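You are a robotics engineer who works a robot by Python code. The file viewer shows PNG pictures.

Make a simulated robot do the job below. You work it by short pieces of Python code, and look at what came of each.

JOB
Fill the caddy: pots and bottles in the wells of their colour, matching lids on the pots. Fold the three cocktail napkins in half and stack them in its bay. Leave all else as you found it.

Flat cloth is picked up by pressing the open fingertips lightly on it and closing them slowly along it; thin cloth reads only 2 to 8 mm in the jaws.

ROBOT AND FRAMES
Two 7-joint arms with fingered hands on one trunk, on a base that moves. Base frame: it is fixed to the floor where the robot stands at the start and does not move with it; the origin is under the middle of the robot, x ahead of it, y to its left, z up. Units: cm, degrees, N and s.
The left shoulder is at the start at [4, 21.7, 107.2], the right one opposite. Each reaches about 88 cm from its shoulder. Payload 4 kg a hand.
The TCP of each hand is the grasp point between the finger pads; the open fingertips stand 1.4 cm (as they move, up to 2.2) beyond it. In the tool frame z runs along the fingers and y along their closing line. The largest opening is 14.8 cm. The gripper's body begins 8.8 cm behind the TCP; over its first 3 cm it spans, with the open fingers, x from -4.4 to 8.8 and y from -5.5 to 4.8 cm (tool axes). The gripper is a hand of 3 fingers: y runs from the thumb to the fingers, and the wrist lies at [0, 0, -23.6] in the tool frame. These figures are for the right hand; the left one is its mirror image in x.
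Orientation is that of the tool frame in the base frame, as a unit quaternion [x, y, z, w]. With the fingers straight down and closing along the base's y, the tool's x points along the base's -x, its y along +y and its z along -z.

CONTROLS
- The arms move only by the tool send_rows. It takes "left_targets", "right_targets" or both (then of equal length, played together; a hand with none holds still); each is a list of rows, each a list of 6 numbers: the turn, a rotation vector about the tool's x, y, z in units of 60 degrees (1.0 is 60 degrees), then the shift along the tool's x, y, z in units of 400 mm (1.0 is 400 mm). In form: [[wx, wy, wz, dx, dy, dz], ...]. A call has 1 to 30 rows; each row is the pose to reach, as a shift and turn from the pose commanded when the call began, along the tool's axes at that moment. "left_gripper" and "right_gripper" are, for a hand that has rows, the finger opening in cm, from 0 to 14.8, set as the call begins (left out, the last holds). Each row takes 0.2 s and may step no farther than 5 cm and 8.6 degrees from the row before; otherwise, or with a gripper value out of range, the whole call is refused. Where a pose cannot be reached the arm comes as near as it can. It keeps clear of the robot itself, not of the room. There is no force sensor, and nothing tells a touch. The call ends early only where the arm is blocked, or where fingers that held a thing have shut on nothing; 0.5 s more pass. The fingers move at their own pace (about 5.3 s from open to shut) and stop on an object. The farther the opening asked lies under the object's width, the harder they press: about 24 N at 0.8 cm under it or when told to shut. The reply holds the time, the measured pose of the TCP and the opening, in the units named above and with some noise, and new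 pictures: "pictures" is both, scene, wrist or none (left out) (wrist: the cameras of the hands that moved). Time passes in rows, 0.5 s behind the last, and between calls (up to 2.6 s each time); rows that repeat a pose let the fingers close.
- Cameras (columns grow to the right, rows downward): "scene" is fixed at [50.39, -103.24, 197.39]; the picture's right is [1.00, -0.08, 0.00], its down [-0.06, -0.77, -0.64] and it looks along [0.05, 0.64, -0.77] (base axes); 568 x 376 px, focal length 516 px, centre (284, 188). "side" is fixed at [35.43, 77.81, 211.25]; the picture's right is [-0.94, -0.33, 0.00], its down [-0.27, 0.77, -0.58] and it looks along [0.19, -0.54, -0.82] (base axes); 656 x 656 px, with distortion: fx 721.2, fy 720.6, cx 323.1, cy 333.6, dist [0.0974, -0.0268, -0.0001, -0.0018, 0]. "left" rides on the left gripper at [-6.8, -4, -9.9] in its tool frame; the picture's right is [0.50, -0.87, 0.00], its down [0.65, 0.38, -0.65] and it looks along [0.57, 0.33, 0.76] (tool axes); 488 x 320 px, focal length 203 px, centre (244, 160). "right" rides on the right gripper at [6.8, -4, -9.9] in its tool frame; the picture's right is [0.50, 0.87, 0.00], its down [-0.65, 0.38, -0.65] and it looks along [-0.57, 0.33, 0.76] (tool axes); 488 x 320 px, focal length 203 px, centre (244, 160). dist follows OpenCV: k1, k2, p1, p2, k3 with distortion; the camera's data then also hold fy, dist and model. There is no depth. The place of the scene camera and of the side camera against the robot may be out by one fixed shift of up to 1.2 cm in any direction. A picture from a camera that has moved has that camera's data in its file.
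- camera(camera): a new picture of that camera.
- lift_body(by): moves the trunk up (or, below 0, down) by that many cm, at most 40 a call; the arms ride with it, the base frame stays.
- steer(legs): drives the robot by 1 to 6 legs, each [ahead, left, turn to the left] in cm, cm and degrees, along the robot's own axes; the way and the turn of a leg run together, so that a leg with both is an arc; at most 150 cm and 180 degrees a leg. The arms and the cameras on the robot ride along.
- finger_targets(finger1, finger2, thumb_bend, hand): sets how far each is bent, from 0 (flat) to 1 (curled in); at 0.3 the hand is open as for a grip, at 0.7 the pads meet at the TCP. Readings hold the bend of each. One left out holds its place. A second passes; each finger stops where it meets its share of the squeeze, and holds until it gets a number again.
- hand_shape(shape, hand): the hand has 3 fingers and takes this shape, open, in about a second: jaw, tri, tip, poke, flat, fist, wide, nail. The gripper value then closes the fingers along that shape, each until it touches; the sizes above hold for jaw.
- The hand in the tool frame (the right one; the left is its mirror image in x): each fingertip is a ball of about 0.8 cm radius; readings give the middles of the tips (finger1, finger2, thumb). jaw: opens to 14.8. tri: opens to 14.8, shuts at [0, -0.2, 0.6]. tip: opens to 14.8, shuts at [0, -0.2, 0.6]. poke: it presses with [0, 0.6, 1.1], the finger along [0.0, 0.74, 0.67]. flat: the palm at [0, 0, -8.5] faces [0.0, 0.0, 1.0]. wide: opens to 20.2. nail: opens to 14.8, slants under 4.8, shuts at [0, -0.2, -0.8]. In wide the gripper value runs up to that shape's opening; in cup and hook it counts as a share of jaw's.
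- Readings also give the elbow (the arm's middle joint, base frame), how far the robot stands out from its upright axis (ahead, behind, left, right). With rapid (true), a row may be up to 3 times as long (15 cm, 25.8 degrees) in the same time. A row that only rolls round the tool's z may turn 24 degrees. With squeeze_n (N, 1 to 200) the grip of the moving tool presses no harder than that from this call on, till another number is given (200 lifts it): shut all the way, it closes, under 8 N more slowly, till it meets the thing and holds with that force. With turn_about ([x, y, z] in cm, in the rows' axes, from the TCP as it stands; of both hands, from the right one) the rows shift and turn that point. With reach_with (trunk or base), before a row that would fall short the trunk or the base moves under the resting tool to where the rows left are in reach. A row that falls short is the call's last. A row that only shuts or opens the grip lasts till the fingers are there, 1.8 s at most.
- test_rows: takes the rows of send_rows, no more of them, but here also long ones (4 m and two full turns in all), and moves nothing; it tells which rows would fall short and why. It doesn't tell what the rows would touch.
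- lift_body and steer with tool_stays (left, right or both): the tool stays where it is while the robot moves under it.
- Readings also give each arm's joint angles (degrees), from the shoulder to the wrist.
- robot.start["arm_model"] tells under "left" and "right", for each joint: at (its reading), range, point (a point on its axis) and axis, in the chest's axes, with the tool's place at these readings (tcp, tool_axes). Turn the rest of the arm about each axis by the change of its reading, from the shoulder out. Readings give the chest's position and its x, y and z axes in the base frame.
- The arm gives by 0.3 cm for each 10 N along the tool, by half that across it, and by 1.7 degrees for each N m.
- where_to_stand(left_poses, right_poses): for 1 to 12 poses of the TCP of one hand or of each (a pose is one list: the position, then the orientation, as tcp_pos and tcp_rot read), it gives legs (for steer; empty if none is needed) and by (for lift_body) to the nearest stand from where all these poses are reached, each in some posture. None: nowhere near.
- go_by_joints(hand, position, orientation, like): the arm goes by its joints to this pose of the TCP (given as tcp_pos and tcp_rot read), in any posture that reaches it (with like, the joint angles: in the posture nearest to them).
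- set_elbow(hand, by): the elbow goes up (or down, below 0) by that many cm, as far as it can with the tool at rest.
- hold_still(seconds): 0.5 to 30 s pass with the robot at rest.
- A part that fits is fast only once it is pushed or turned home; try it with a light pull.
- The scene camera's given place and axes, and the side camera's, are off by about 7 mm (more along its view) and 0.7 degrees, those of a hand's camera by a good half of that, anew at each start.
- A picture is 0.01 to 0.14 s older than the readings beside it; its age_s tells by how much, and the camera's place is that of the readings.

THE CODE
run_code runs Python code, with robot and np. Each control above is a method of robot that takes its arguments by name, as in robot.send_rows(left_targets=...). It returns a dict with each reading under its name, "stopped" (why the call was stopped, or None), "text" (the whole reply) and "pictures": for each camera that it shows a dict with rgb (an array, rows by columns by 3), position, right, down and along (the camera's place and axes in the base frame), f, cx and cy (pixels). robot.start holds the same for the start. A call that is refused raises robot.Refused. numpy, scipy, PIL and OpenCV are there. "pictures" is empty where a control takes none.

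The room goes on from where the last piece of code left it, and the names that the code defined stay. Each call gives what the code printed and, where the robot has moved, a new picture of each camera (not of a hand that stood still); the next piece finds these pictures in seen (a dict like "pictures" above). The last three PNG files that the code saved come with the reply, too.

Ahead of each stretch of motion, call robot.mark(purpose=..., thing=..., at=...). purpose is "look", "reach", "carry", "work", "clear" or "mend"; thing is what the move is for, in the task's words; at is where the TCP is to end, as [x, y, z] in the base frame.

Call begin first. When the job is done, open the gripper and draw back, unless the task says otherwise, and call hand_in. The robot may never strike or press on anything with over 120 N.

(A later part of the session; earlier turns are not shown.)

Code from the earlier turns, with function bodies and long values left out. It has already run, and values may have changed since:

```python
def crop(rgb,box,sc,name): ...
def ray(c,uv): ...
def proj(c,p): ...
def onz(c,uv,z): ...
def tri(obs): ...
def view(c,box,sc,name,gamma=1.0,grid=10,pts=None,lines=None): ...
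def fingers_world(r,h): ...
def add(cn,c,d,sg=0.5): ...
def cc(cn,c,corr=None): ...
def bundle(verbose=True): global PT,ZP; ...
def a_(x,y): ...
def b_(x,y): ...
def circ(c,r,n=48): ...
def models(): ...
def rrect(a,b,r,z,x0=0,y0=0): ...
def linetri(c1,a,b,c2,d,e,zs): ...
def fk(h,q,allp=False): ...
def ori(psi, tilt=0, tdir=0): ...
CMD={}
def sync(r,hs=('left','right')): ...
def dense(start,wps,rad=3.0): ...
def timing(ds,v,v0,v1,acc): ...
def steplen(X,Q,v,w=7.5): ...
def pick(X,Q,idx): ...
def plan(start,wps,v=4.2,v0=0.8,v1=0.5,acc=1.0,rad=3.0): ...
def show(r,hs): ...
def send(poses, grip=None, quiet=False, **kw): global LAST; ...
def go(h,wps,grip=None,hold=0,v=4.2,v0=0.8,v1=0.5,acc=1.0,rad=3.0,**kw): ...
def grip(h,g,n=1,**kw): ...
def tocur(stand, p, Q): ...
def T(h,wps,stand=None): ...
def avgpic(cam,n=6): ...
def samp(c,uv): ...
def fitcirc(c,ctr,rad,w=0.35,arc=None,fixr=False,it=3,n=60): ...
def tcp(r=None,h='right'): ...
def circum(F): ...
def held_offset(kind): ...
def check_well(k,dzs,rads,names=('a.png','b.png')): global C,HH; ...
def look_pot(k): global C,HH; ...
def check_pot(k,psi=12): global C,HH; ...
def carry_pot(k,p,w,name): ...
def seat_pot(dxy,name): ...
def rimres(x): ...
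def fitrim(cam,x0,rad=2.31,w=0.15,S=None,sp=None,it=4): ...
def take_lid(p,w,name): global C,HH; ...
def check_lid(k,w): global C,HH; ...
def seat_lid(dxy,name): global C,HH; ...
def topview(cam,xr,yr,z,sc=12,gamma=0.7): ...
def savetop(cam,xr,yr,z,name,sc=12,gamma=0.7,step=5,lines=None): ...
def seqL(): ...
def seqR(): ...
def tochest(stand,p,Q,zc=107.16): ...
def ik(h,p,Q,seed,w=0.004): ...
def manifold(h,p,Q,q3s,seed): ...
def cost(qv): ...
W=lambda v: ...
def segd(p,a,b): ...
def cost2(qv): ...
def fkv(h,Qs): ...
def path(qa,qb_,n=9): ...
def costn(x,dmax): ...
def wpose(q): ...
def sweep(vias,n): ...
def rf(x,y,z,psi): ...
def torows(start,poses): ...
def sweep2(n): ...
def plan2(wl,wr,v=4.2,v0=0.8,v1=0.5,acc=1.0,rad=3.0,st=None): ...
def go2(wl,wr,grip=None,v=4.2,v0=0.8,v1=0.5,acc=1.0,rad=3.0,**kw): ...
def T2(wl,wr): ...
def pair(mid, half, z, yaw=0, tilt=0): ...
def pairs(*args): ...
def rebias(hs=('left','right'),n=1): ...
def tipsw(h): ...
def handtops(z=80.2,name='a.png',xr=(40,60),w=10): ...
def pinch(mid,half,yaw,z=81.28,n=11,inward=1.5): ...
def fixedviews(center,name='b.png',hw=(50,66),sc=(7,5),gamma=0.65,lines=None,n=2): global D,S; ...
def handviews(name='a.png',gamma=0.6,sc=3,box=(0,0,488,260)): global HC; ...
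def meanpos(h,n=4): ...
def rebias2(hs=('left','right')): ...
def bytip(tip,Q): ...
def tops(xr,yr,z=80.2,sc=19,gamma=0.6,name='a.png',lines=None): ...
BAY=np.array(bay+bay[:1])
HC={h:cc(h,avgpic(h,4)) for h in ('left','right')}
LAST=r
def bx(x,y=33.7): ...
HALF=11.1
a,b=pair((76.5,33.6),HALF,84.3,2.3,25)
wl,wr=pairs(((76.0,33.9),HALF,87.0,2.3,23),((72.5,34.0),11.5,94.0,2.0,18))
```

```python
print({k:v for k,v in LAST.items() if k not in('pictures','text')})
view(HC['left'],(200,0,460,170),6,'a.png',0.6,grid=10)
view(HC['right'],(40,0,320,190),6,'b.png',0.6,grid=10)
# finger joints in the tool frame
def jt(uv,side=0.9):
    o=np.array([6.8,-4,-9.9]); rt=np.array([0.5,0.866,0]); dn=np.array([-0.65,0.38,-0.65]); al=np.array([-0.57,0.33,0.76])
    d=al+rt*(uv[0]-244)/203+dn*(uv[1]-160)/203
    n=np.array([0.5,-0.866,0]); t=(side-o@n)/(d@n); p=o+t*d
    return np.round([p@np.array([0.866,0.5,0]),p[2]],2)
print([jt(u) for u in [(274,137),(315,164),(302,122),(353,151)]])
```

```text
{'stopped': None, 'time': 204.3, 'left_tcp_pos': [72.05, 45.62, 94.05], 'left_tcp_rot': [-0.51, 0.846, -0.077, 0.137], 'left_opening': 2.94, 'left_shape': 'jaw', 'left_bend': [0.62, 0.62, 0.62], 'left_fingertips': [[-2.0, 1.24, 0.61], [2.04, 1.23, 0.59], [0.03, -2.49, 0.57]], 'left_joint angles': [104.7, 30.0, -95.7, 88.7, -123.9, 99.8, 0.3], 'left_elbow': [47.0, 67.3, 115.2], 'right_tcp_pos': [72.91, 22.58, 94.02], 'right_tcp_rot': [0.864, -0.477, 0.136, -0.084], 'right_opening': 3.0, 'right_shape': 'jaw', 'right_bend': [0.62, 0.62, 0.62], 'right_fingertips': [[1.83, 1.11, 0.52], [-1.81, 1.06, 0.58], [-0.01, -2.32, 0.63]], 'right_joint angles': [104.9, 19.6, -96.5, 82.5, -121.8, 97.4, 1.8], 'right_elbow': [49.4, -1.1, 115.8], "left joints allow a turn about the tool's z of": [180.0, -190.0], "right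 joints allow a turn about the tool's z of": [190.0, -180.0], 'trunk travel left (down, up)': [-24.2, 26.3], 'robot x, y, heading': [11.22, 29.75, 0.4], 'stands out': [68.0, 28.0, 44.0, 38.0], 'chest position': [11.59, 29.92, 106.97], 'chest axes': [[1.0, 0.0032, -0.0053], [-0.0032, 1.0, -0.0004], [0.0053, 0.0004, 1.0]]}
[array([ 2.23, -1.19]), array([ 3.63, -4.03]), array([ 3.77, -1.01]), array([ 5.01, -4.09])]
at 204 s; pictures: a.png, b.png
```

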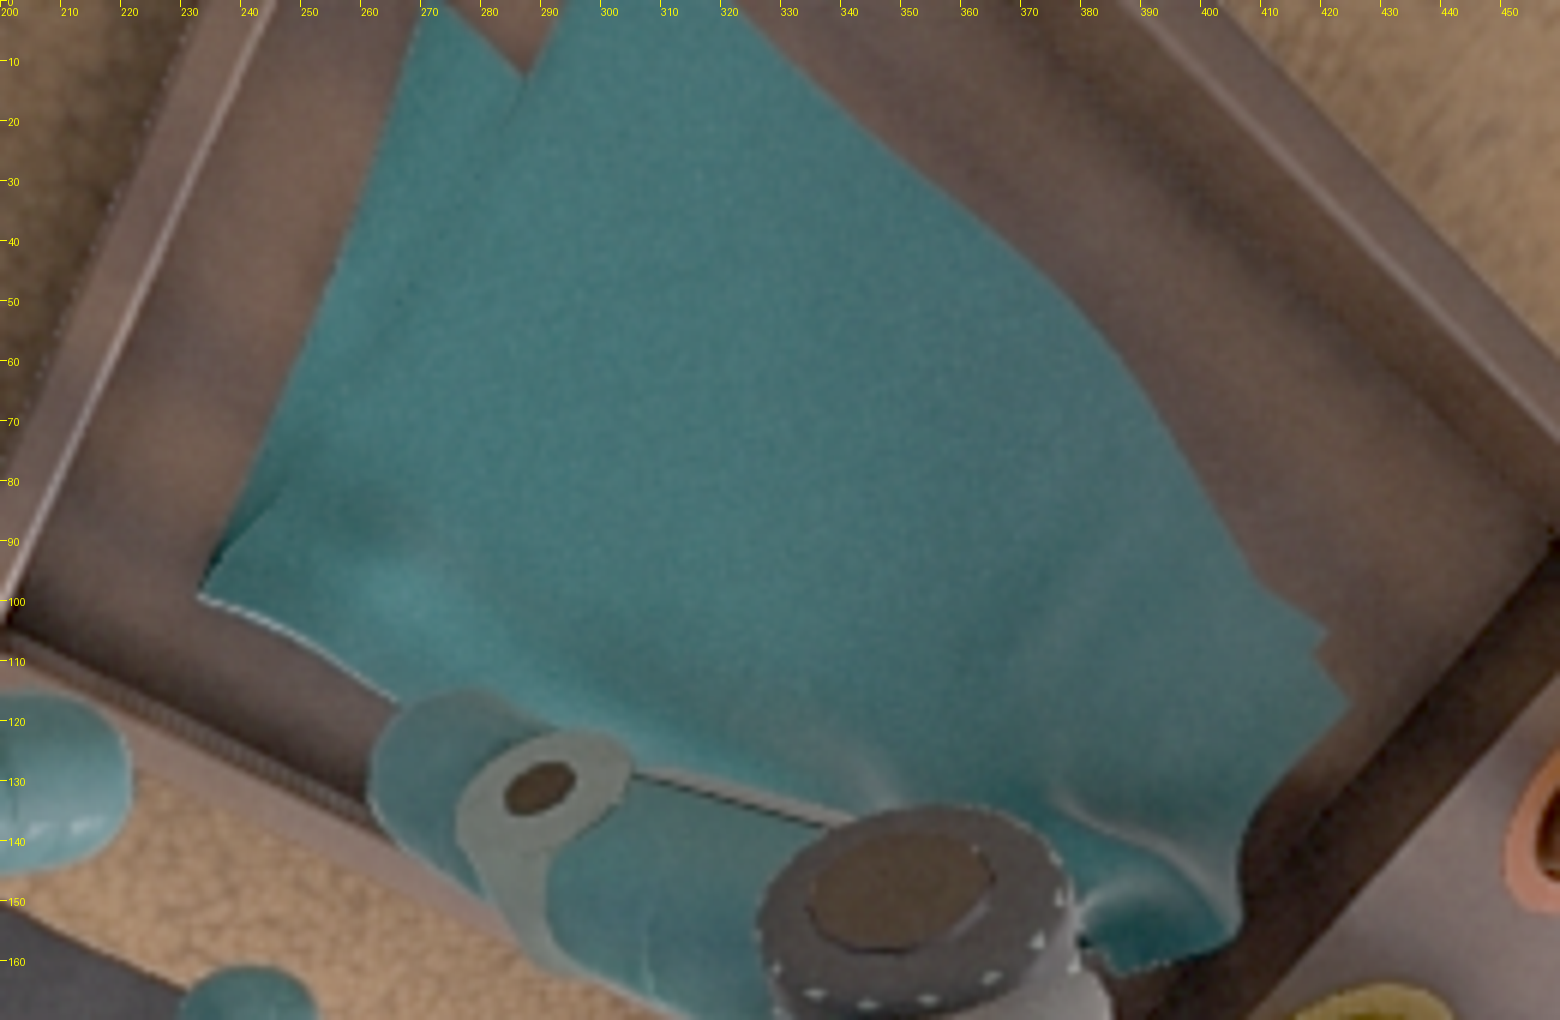

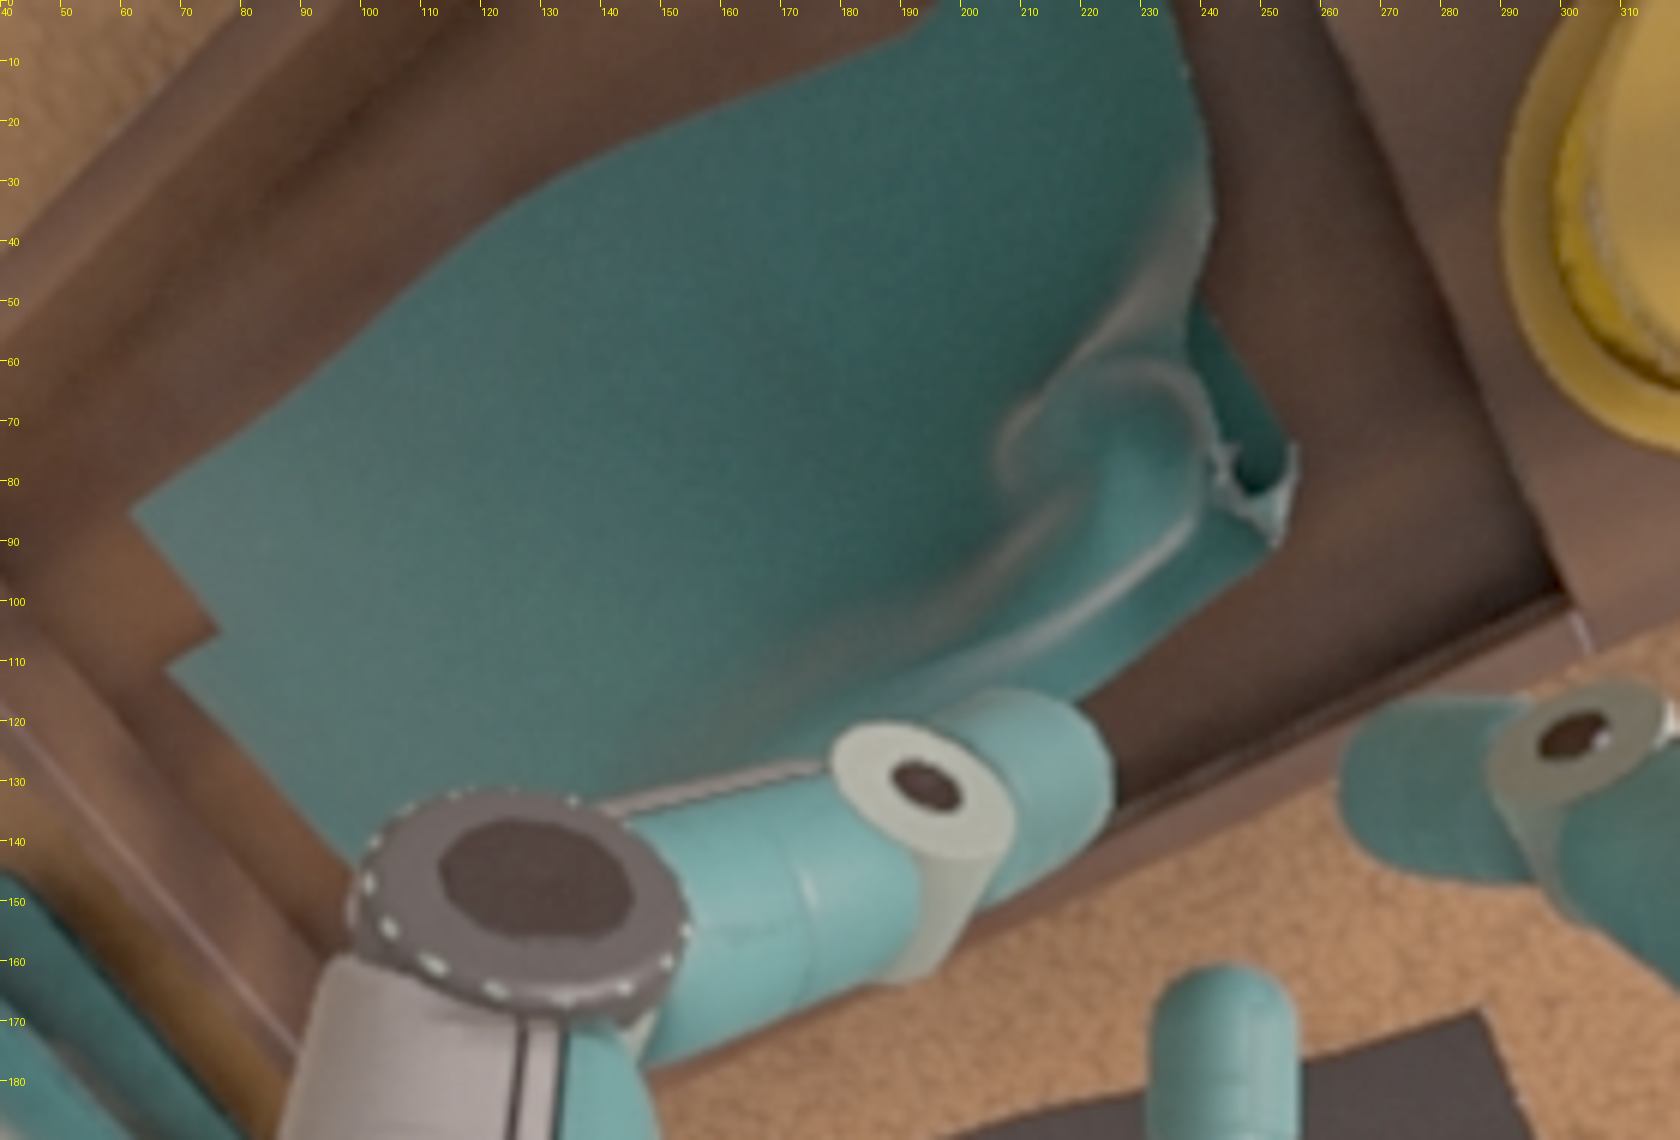

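```python
Lc,Rc=HC['left'],HC['right']
print(tri([(Lc,np.array([287.5,13.])),(Rc,np.array([76.5,105.3]))]))
print(tri([(Lc,np.array([318.5,212.])),(Rc,np.array([286.7,168.2]))]))
print(tri([(Lc,np.array([387,162.])),(Rc,np.array([253,91.]))]))
for h,Q in (('left',ori(92.3)),('right',ori(92.3))):
    print(h,[np.round(Q.apply([s*np.cos(np.radians(30)),np.sin(np.radians(30)),0]),2) for s in (1,-1)],np.round(Q.apply([0,-1,0]),2),'cam',np.round(Q.apply([6.8 if h=='right' else -6.8,-4,-9.9]),1))
```

```text
(array([83.88, 44.89, 81.48]), [array([ 0.3, -0.6]), array([0.4, 0.3])])
(array([64.09, 22.52, 79.85]), [array([-0.1,  0.2]), array([-0.1, -0.2])])
(array([76.26, 22.03, 83.19]), [array([-3.5,  4.7]), array([-3.7, -6.9])])
left [array([-0.46, -0.89,  0.  ]), array([-0.53,  0.85,  0.  ])] [1.   0.04 0.  ] cam [3.7 7.  9.9]
right [array([-0.46, -0.89,  0.  ]), array([-0.53,  0.85,  0.  ])] [1.   0.04 0.  ] cam [ 4.3 -6.6  9.9]
at 204 s; pictures: none, as the robot has not moved
```

```python
Qs=ori(92.3)
pl=np.array([78.2,42.5]); pr=np.array([77.0,23.6])
wl=[(np.r_[pl,88.0],Qs),(np.r_[pl,83.35],Qs)]; wr=[(np.r_[pr,88.0],Qs),(np.r_[pr,83.35],Qs)]
print(T2(wl,wr))
robot.mark(purpose='mend',thing='teal napkin',at=[77.6,33,83.0])
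r=go2(wl,wr,grip=0.0,v=2.2,v0=0.8,v1=0.25,acc=0.6,squeeze_n=24)
handviews()
print(tipsw('left'),tipsw('right'))
```

```text
every row is in reach
left fingertips at the last pose, as now bent (base frame): [[76.9, 44.6, 82.7], [77.0, 40.6, 82.8], [80.6, 42.7, 82.8]]
right fingertips at the last pose, as now bent (base frame): [[76.0, 21.7, 82.9], [75.9, 25.5, 82.8], [79.3, 23.7, 82.8]]
t=207.7 left tcp [78.11 42.62 83.35] err [-0.09  0.12  0.  ] 0.1deg open 0.0 bend [0.7, 0.7, 0.7] q [92.5, 6.7, -98.4, 35.2, -115.4, 105.5, -2.9] stop=None
t=207.7 right tcp [77.03 23.56 83.39] err [ 0.03 -0.04  0.04] 0.2deg open 0.0 bend [0.71, 0.7, 0.7] q [93.0, 1.3, -99.7, 35.5, -113.3, 104.4, -1.4] stop=None
[[77.65 43.21 82.63]
 [77.78 41.96 82.63]
 [78.73 42.66 82.71]] [[76.56 22.91 82.93]
 [76.6  24.01 82.65]
 [77.4  23.58 82.78]]
at 208 s; pictures: scene, right, left, side, a.png
```

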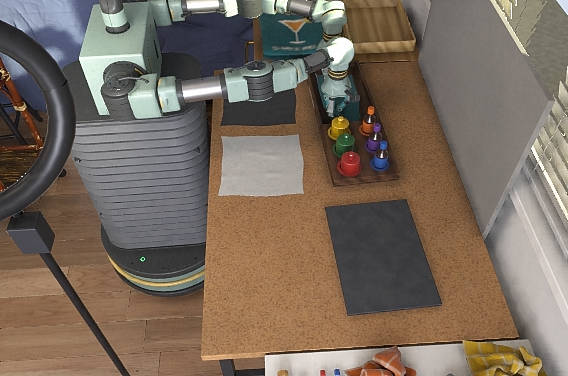

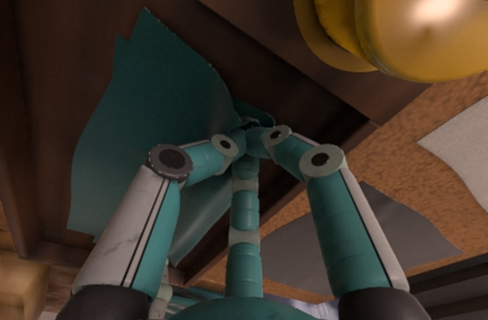

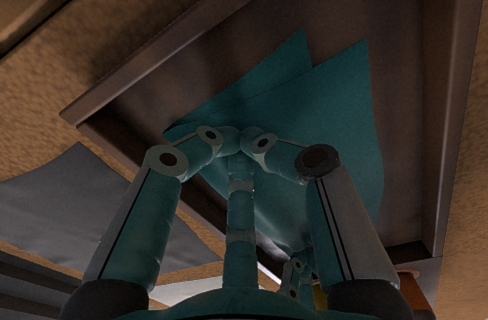

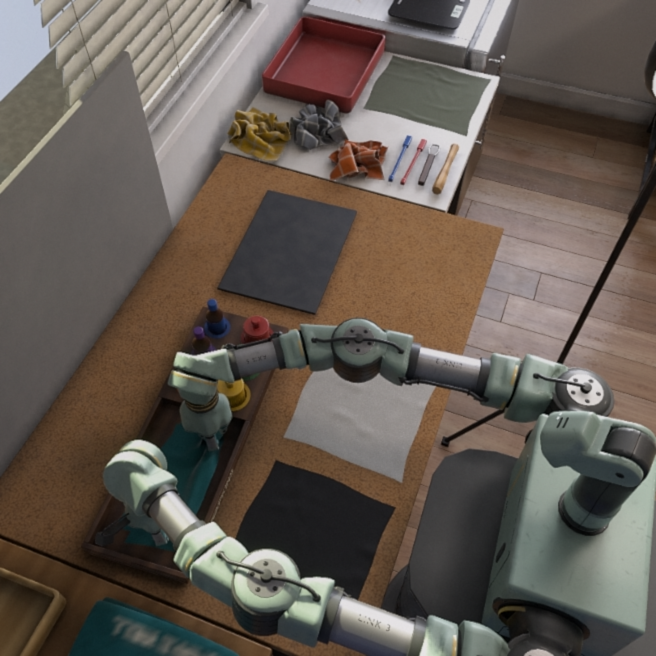

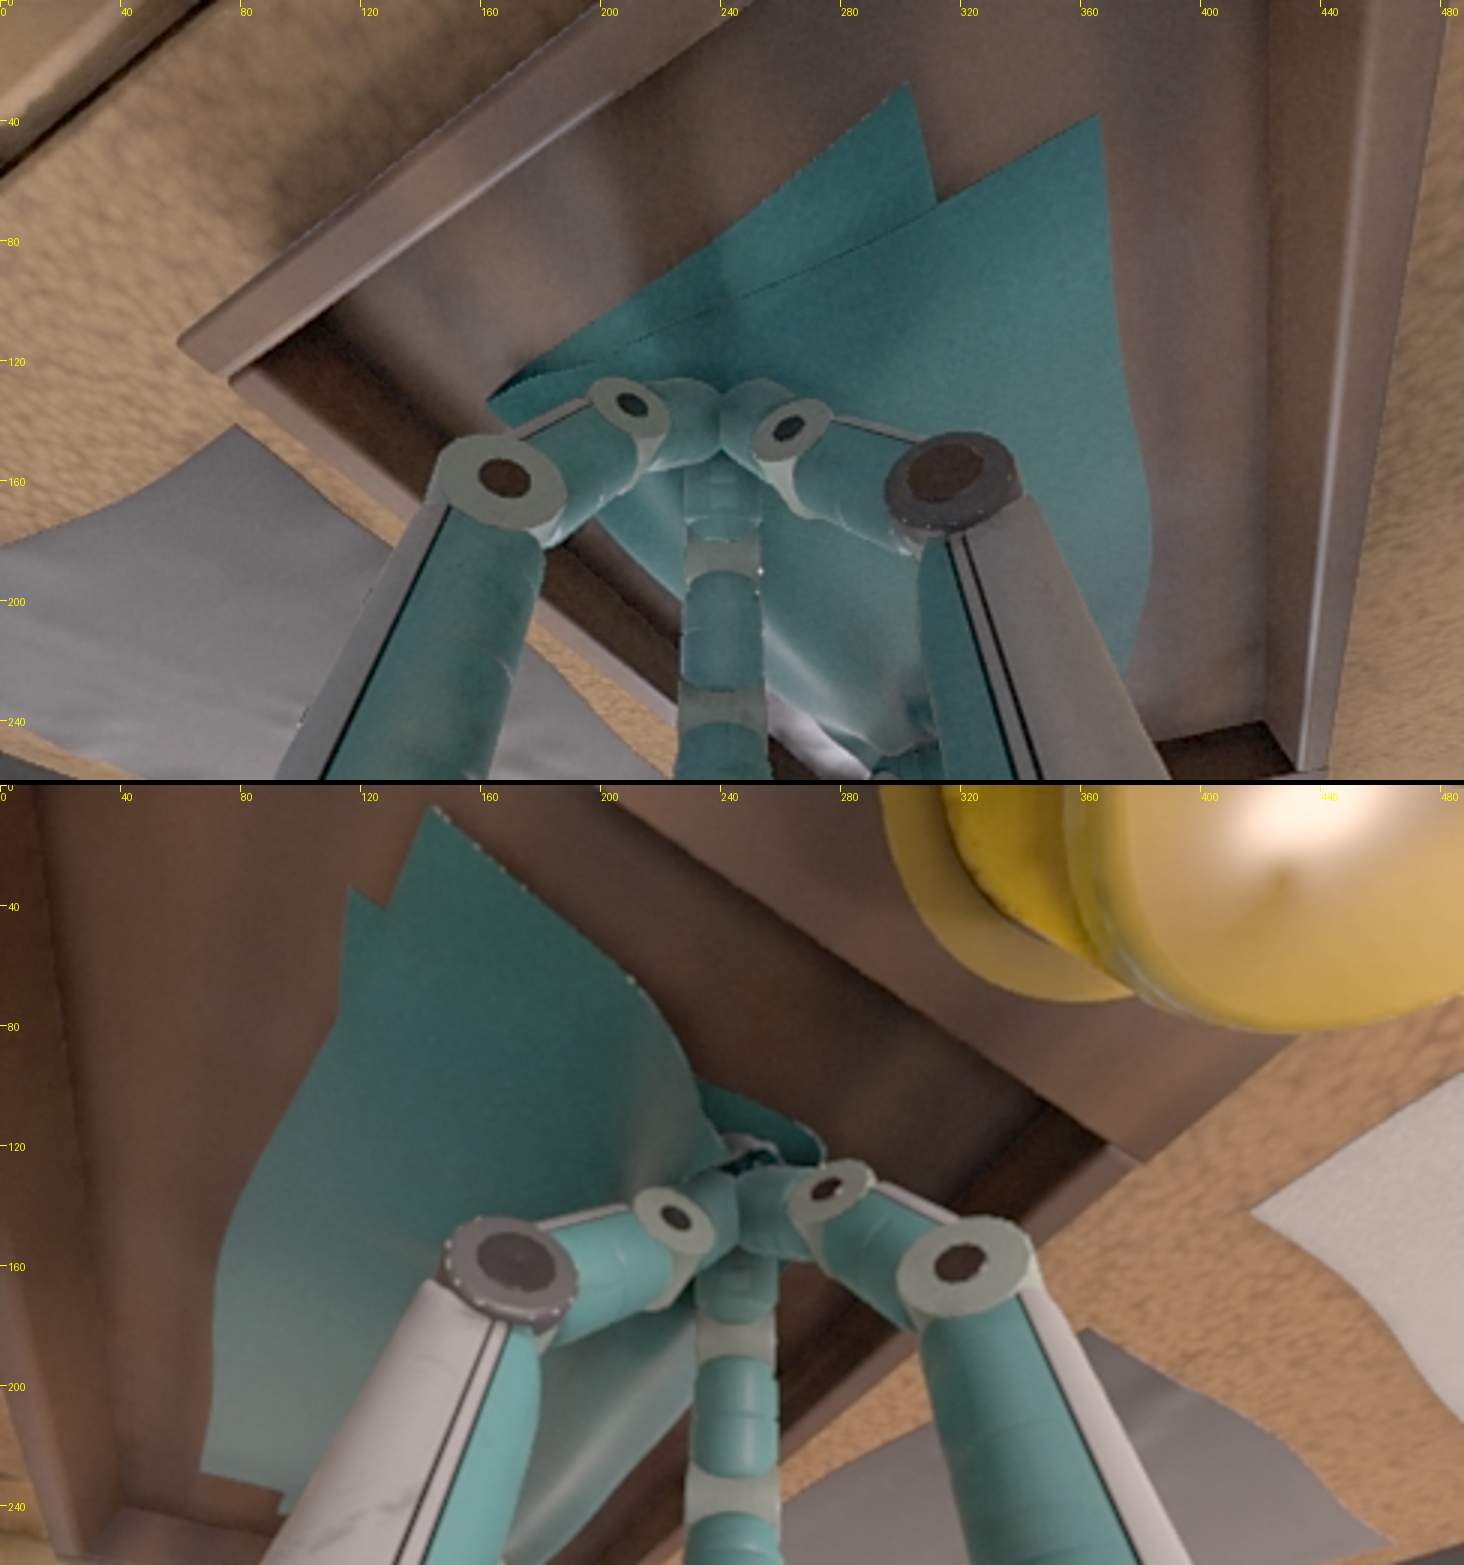

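```python
L2,R2=HC['left'],HC['right']
A=np.array
print(tri([(L2,A([366.5,37.5])),(Rc,A([61.5,85])),(R2,A([67,229.]))]))
print(tri([(L2,A([303,27.5])),(Rc,A([67.5,111.5]))]))
print(tri([(L2,A([311.5,67.5])),(Lc,A([287.5,13.])),(Rc,A([76.5,105.3]))]))
print(tri([(R2,A([116.5,33.5])),(Lc,A([421.5,105.3]))]))
print(tri([(L2,A([78.5,141.5])),(Lc,A([189,146.]))]))
print(tri([(R2,A([363,181.5])),(Lc,A([318.5,212.])),(Rc,A([286.7,168.2]))]))
```

```text
(array([86.65, 44.85, 81.46]), [array([ 2.3, -0.8]), array([1.1, 0.9]), array([-0.5,  0. ])])
(array([83.81, 46.83, 81.55]), [array([ 1.7, -0.7]), array([0.5, 0.5])])
(array([83.76, 44.82, 81.57]), [array([ 2.7, -2.3]), array([0.5, 0.8]), array([0.6, 1. ])])
(array([85.83, 21.97, 81.14]), [array([-2.2, -0.9]), array([-0.7,  0.5])])
(array([65.27, 47.33, 79.94]), [array([-0.8, -0.6]), array([0.5, 0.2])])
(array([64.09, 22.53, 79.95]), [array([-0.9, -0.7]), array([0.2, 0.6]), array([-0.1,  0.1])])
at 208 s; pictures: none, as the robot has not moved
```

```python
zl=83.0; zr=83.1
r=send({'left':[(np.r_[pl,zl],Qs)],'right':[(np.r_[pr,zr],Qs)]})
print(tipsw('left'),tipsw('right'))
```

```text
t=208.6 left tcp [78.13 42.65 83.02] err [-0.07  0.15  0.02] 0.2deg open 0.0 bend [0.7, 0.7, 0.7] q [92.2, 6.7, -98.4, 35.1, -115.4, 105.1, -2.8] stop=None
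t=208.6 right tcp [77.02 23.56 83.17] err [ 0.02 -0.04  0.07] 0.2deg open 0.0 bend [0.71, 0.7, 0.7] q [92.8, 1.3, -99.7, 35.5, -113.4, 104.2, -1.2] stop=None
[[77.67 43.24 82.3 ]
 [77.8  41.98 82.3 ]
 [78.75 42.69 82.38]] [[76.55 22.91 82.71]
 [76.59 24.01 82.43]
 [77.39 23.58 82.56]]
at 209 s; pictures: scene, left, side
```

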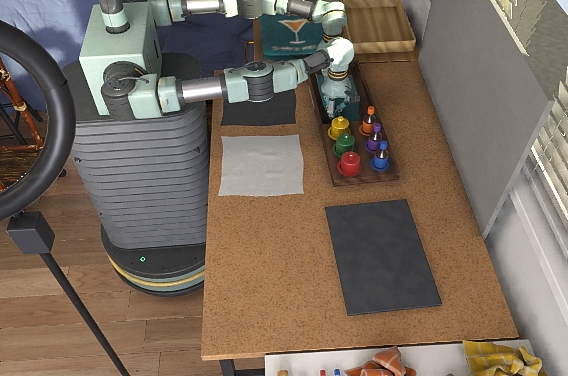

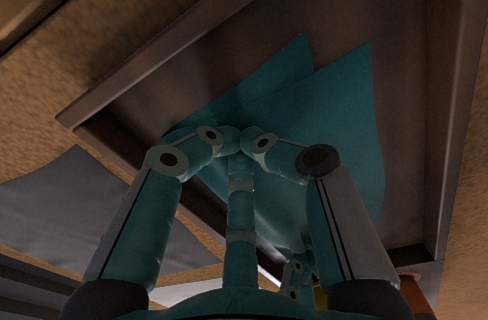

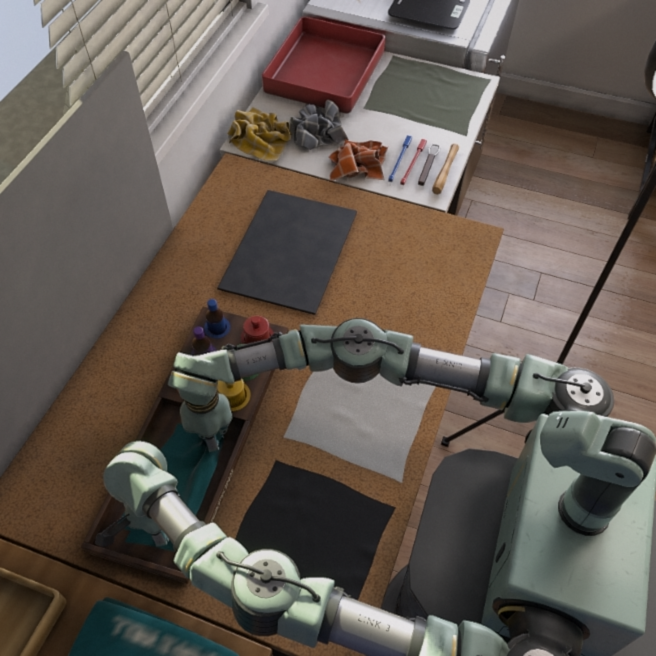

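```python
zl=82.84; zr=82.98
robot.mark(purpose='work',thing='teal napkin',at=[76.4,33.2,82.9])
Ls=[(np.r_[pl,zl],Qs)]+[(np.r_[pl+A([-0.4,0.15])*i,zl],Qs) for i in (1,2,3)]
Rs=[(np.r_[pr,zr],Qs)]+[(np.r_[pr+A([-0.4,0.0])*i,zr],Qs) for i in (1,2,3)]
r=send({'left':Ls,'right':Rs})
print(tipsw('left'),tipsw('right'))
fixedviews((81,33.5,83),lines=[BAY]); handviews(); tops((69,92),(16,51),z=81.45,sc=22,lines=[BAY],name='c.png')
```

```text
t=210.7 left tcp [76.95 43.08 82.84] err [-0.05  0.13  0.  ] 0.2deg open 0.0 bend [0.7, 0.7, 0.7] q [92.4, 10.7, -97.9, 44.1, -116.0, 104.3, 2.5] stop=None
t=210.7 right tcp [75.82 23.55 83.03] err [ 0.02 -0.05  0.05] 0.3deg open 0.0 bend [0.71, 0.7, 0.7] q [93.1, 4.7, -99.2, 44.0, -113.9, 103.3, 4.3] stop=None
[[76.48 43.57 82.2 ]
 [76.5  42.4  82.31]
 [77.39 43.08 82.24]] [[75.35 22.9  82.57]
 [75.39 24.01 82.29]
 [76.19 23.57 82.42]]
at 211 s; pictures: scene, right, left, side, b.png, a.png, c.png
```

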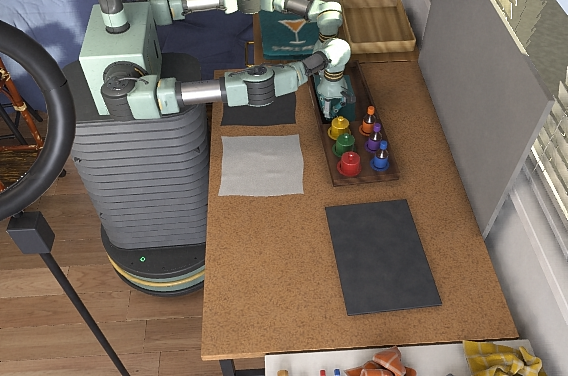

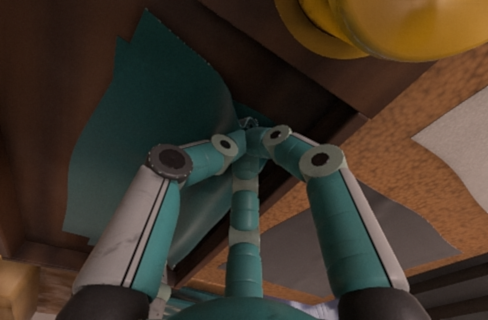

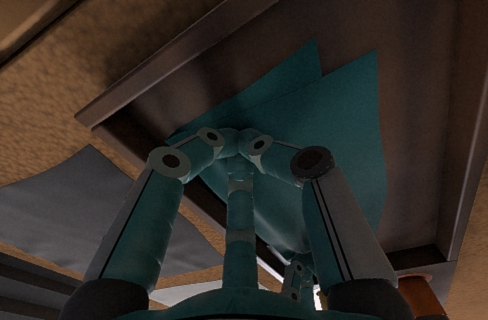

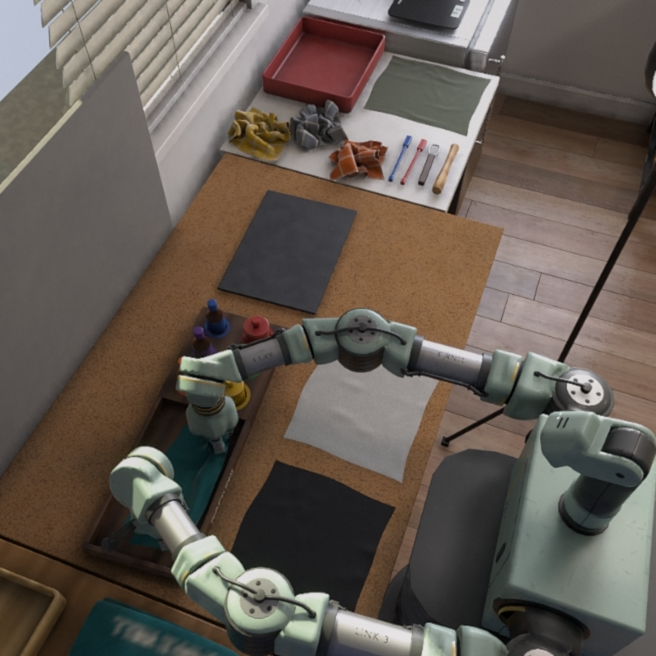

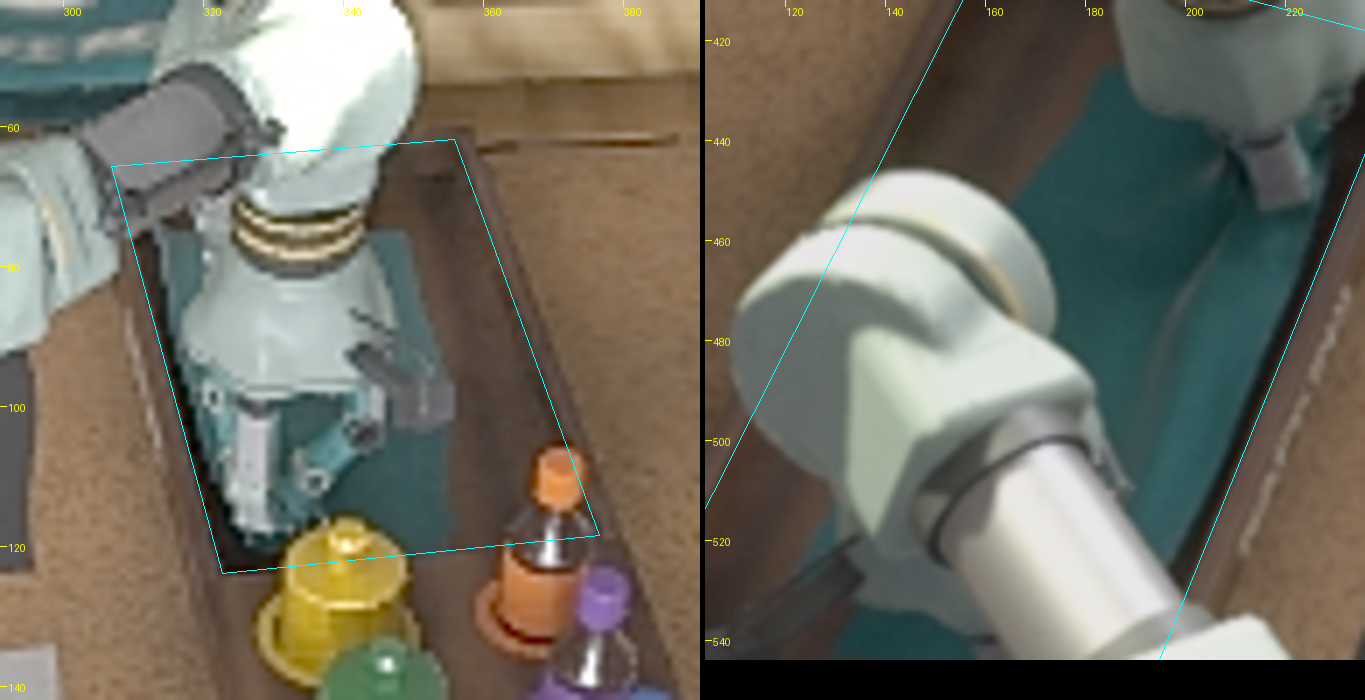

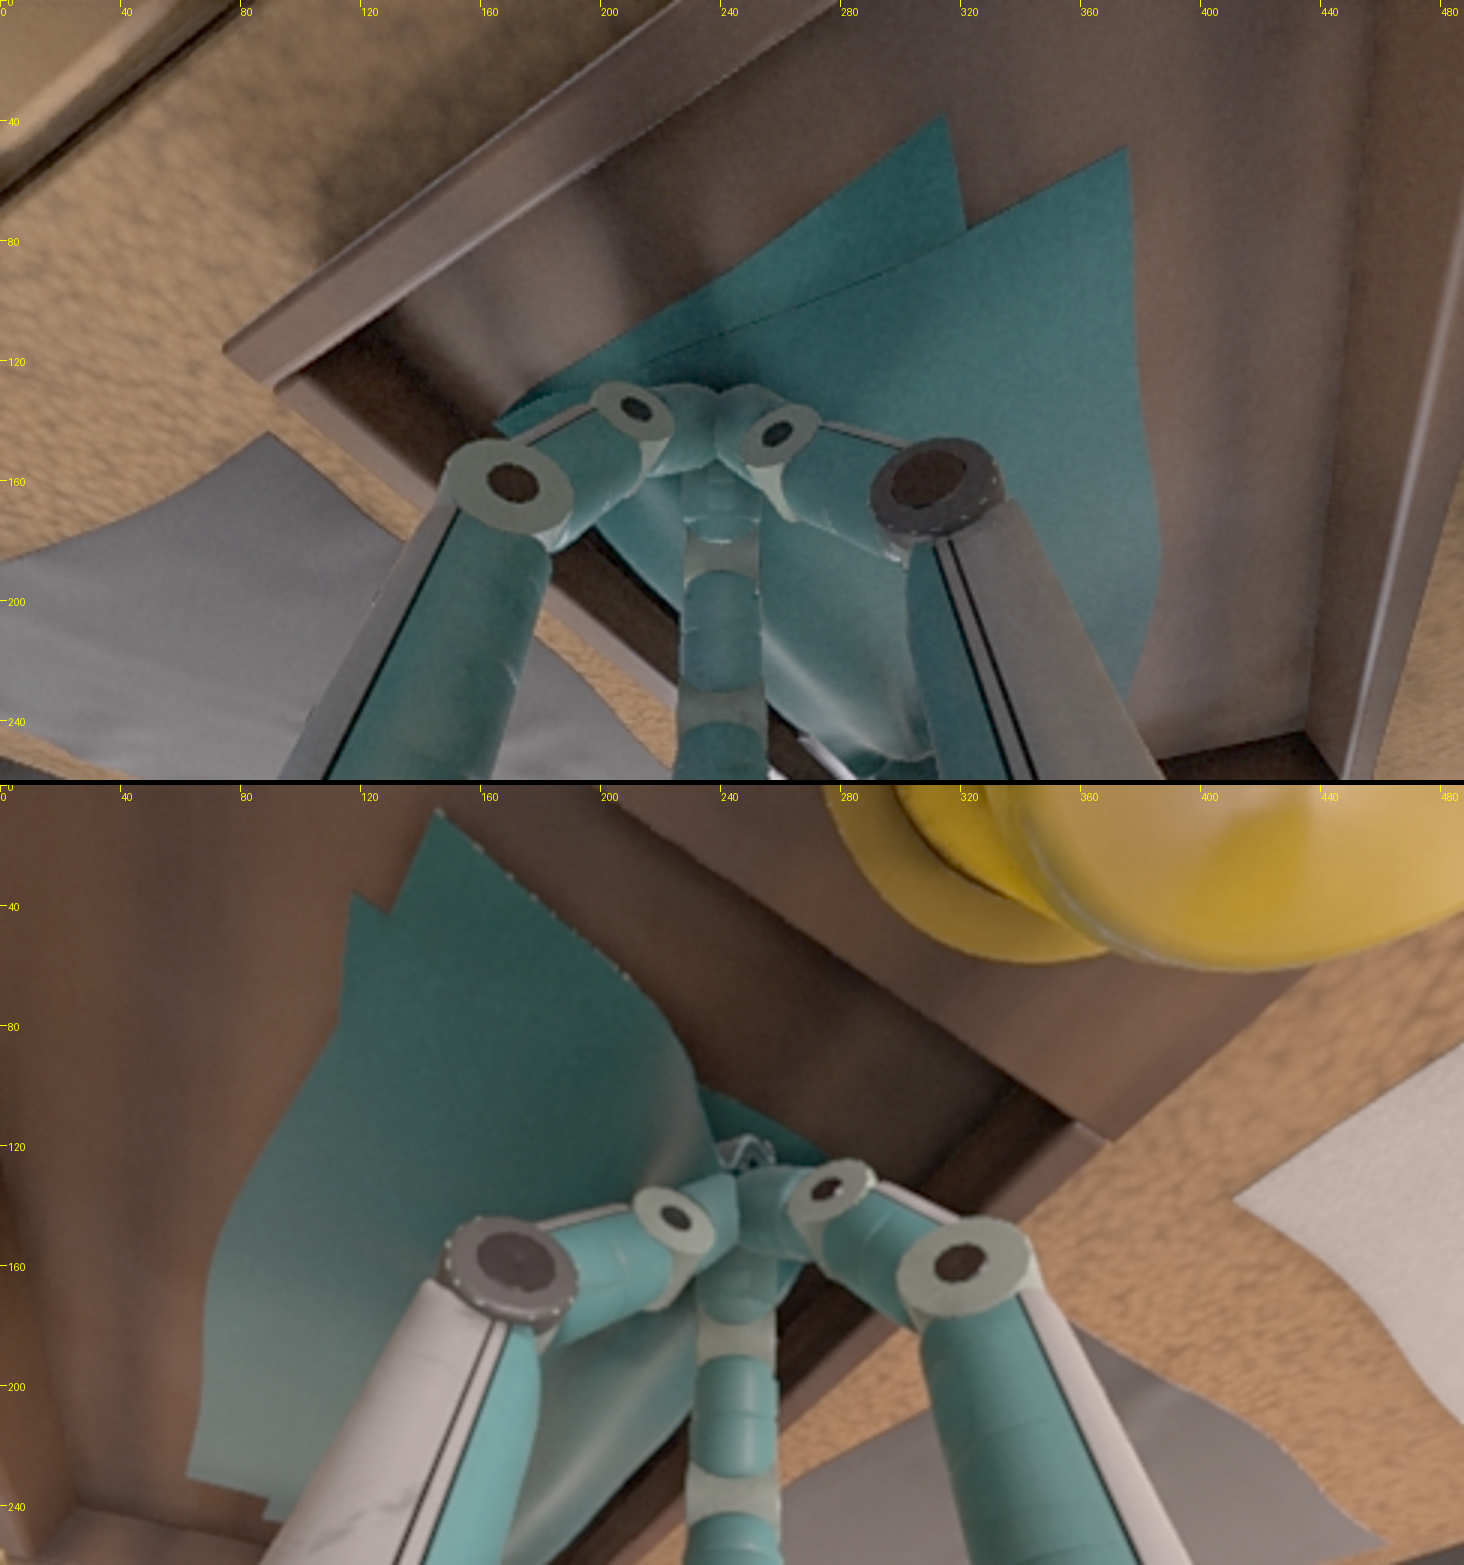

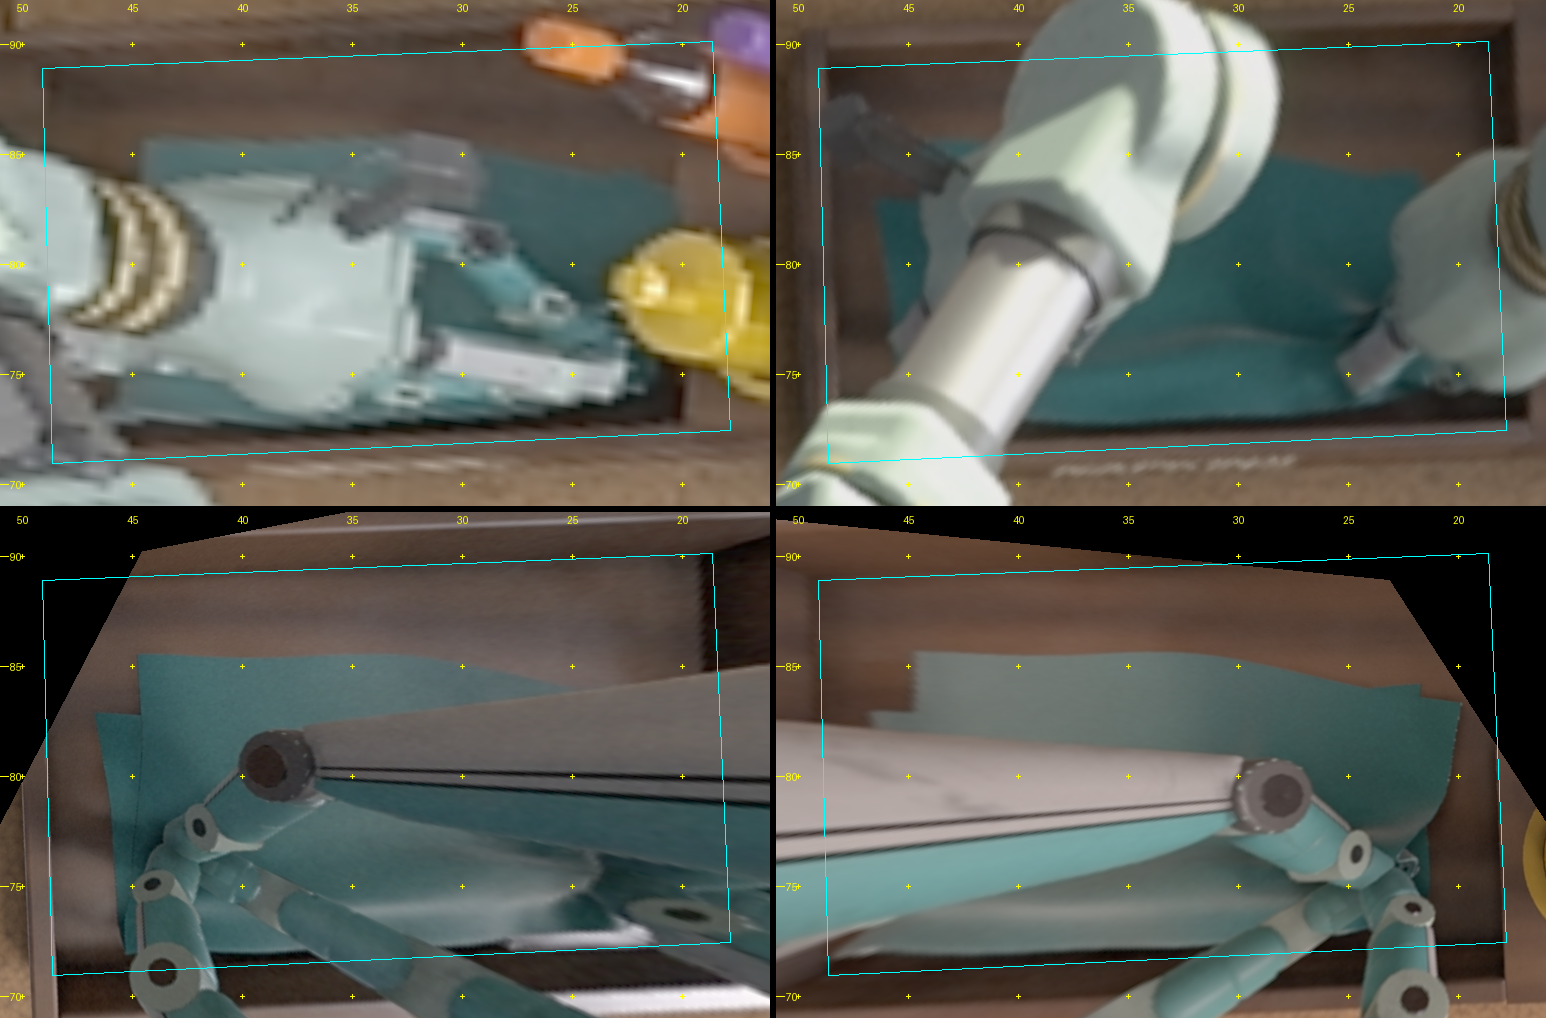

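```python
ft=A(LAST['left_fingertips']); print(ft)
Qc=ori(92.3,20,2.3)
tt=ft[:2].mean(0)
tgt=A([85.0,43.5,82.3])
wl=[(CMD['left'][0]+A([0.5,0,1.8]),ori(92.3,3,2.3)),bytip(tgt+A([-0.3,0,1.8]),Qc),bytip(tgt,Qc)]
print(T('left',wl))
print(np.round(wl[-1][0]+Qc.apply(ft),2))
```

```text
[[-0.51  0.45  0.64]
 [ 0.66  0.48  0.53]
 [ 0.02 -0.44  0.6 ]]
every row is in reach
left fingertips at the last pose, as now bent (base frame): [[85.0, 44.2, 82.3], [85.0, 43.1, 82.3], [85.8, 43.7, 82.6]]
[[85.01 44.09 82.25]
 [84.99 42.91 82.35]
 [85.85 43.59 82.6 ]]
at 211 s; pictures: scene, side
```

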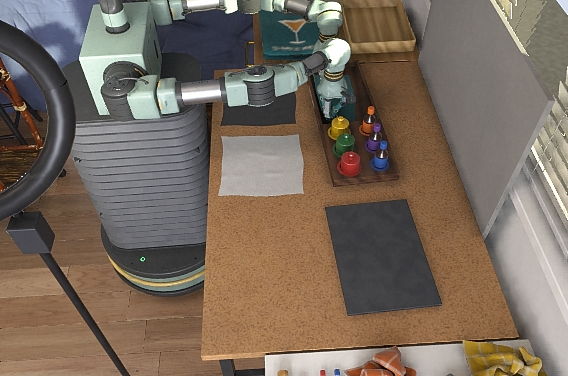

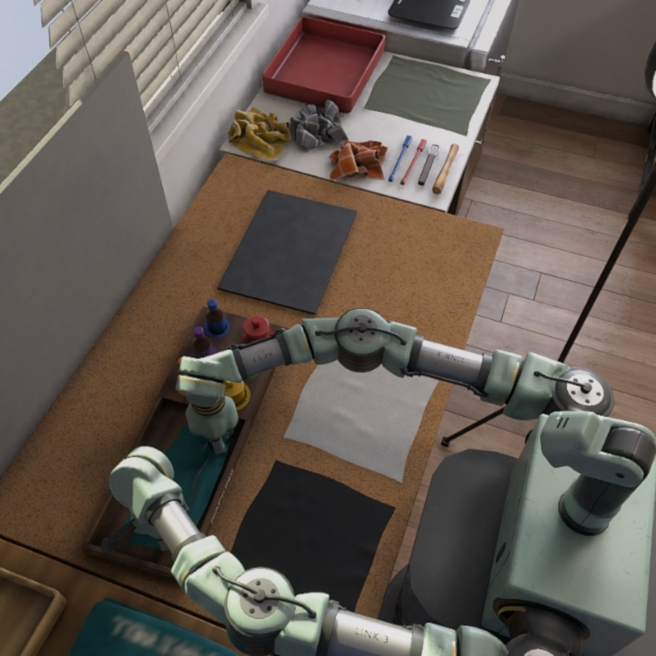

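```python
tgt=A([84.95,43.2,82.15])
wl=[(CMD['left'][0]+A([0.5,0,1.8]),ori(92.3,3,2.3)),bytip(tgt+A([-0.3,0,1.9]),Qc),bytip(tgt,Qc)]
robot.mark(purpose='mend',thing='teal napkin',at=list(np.round(wl[-1][0],1)))
r=go('left',wl,v=2.0,v0=0.6,v1=0.25,acc=0.6,rad=1.2)
print(tipsw('left'))
handviews()
```

```text
t=213.0 left tcp [85.12 43.43 82.86] err [-0.06  0.15  0.  ] 0.3deg open 0.0 bend [0.7, 0.7, 0.7] q [89.8, 10.3, -94.0, 42.5, -123.0, 83.7, 12.5] stop=None
[[84.77 43.9  82.19]
 [84.88 42.76 82.2 ]
 [85.89 43.42 82.57]]
at 213 s; pictures: scene, left, side, a.png
```

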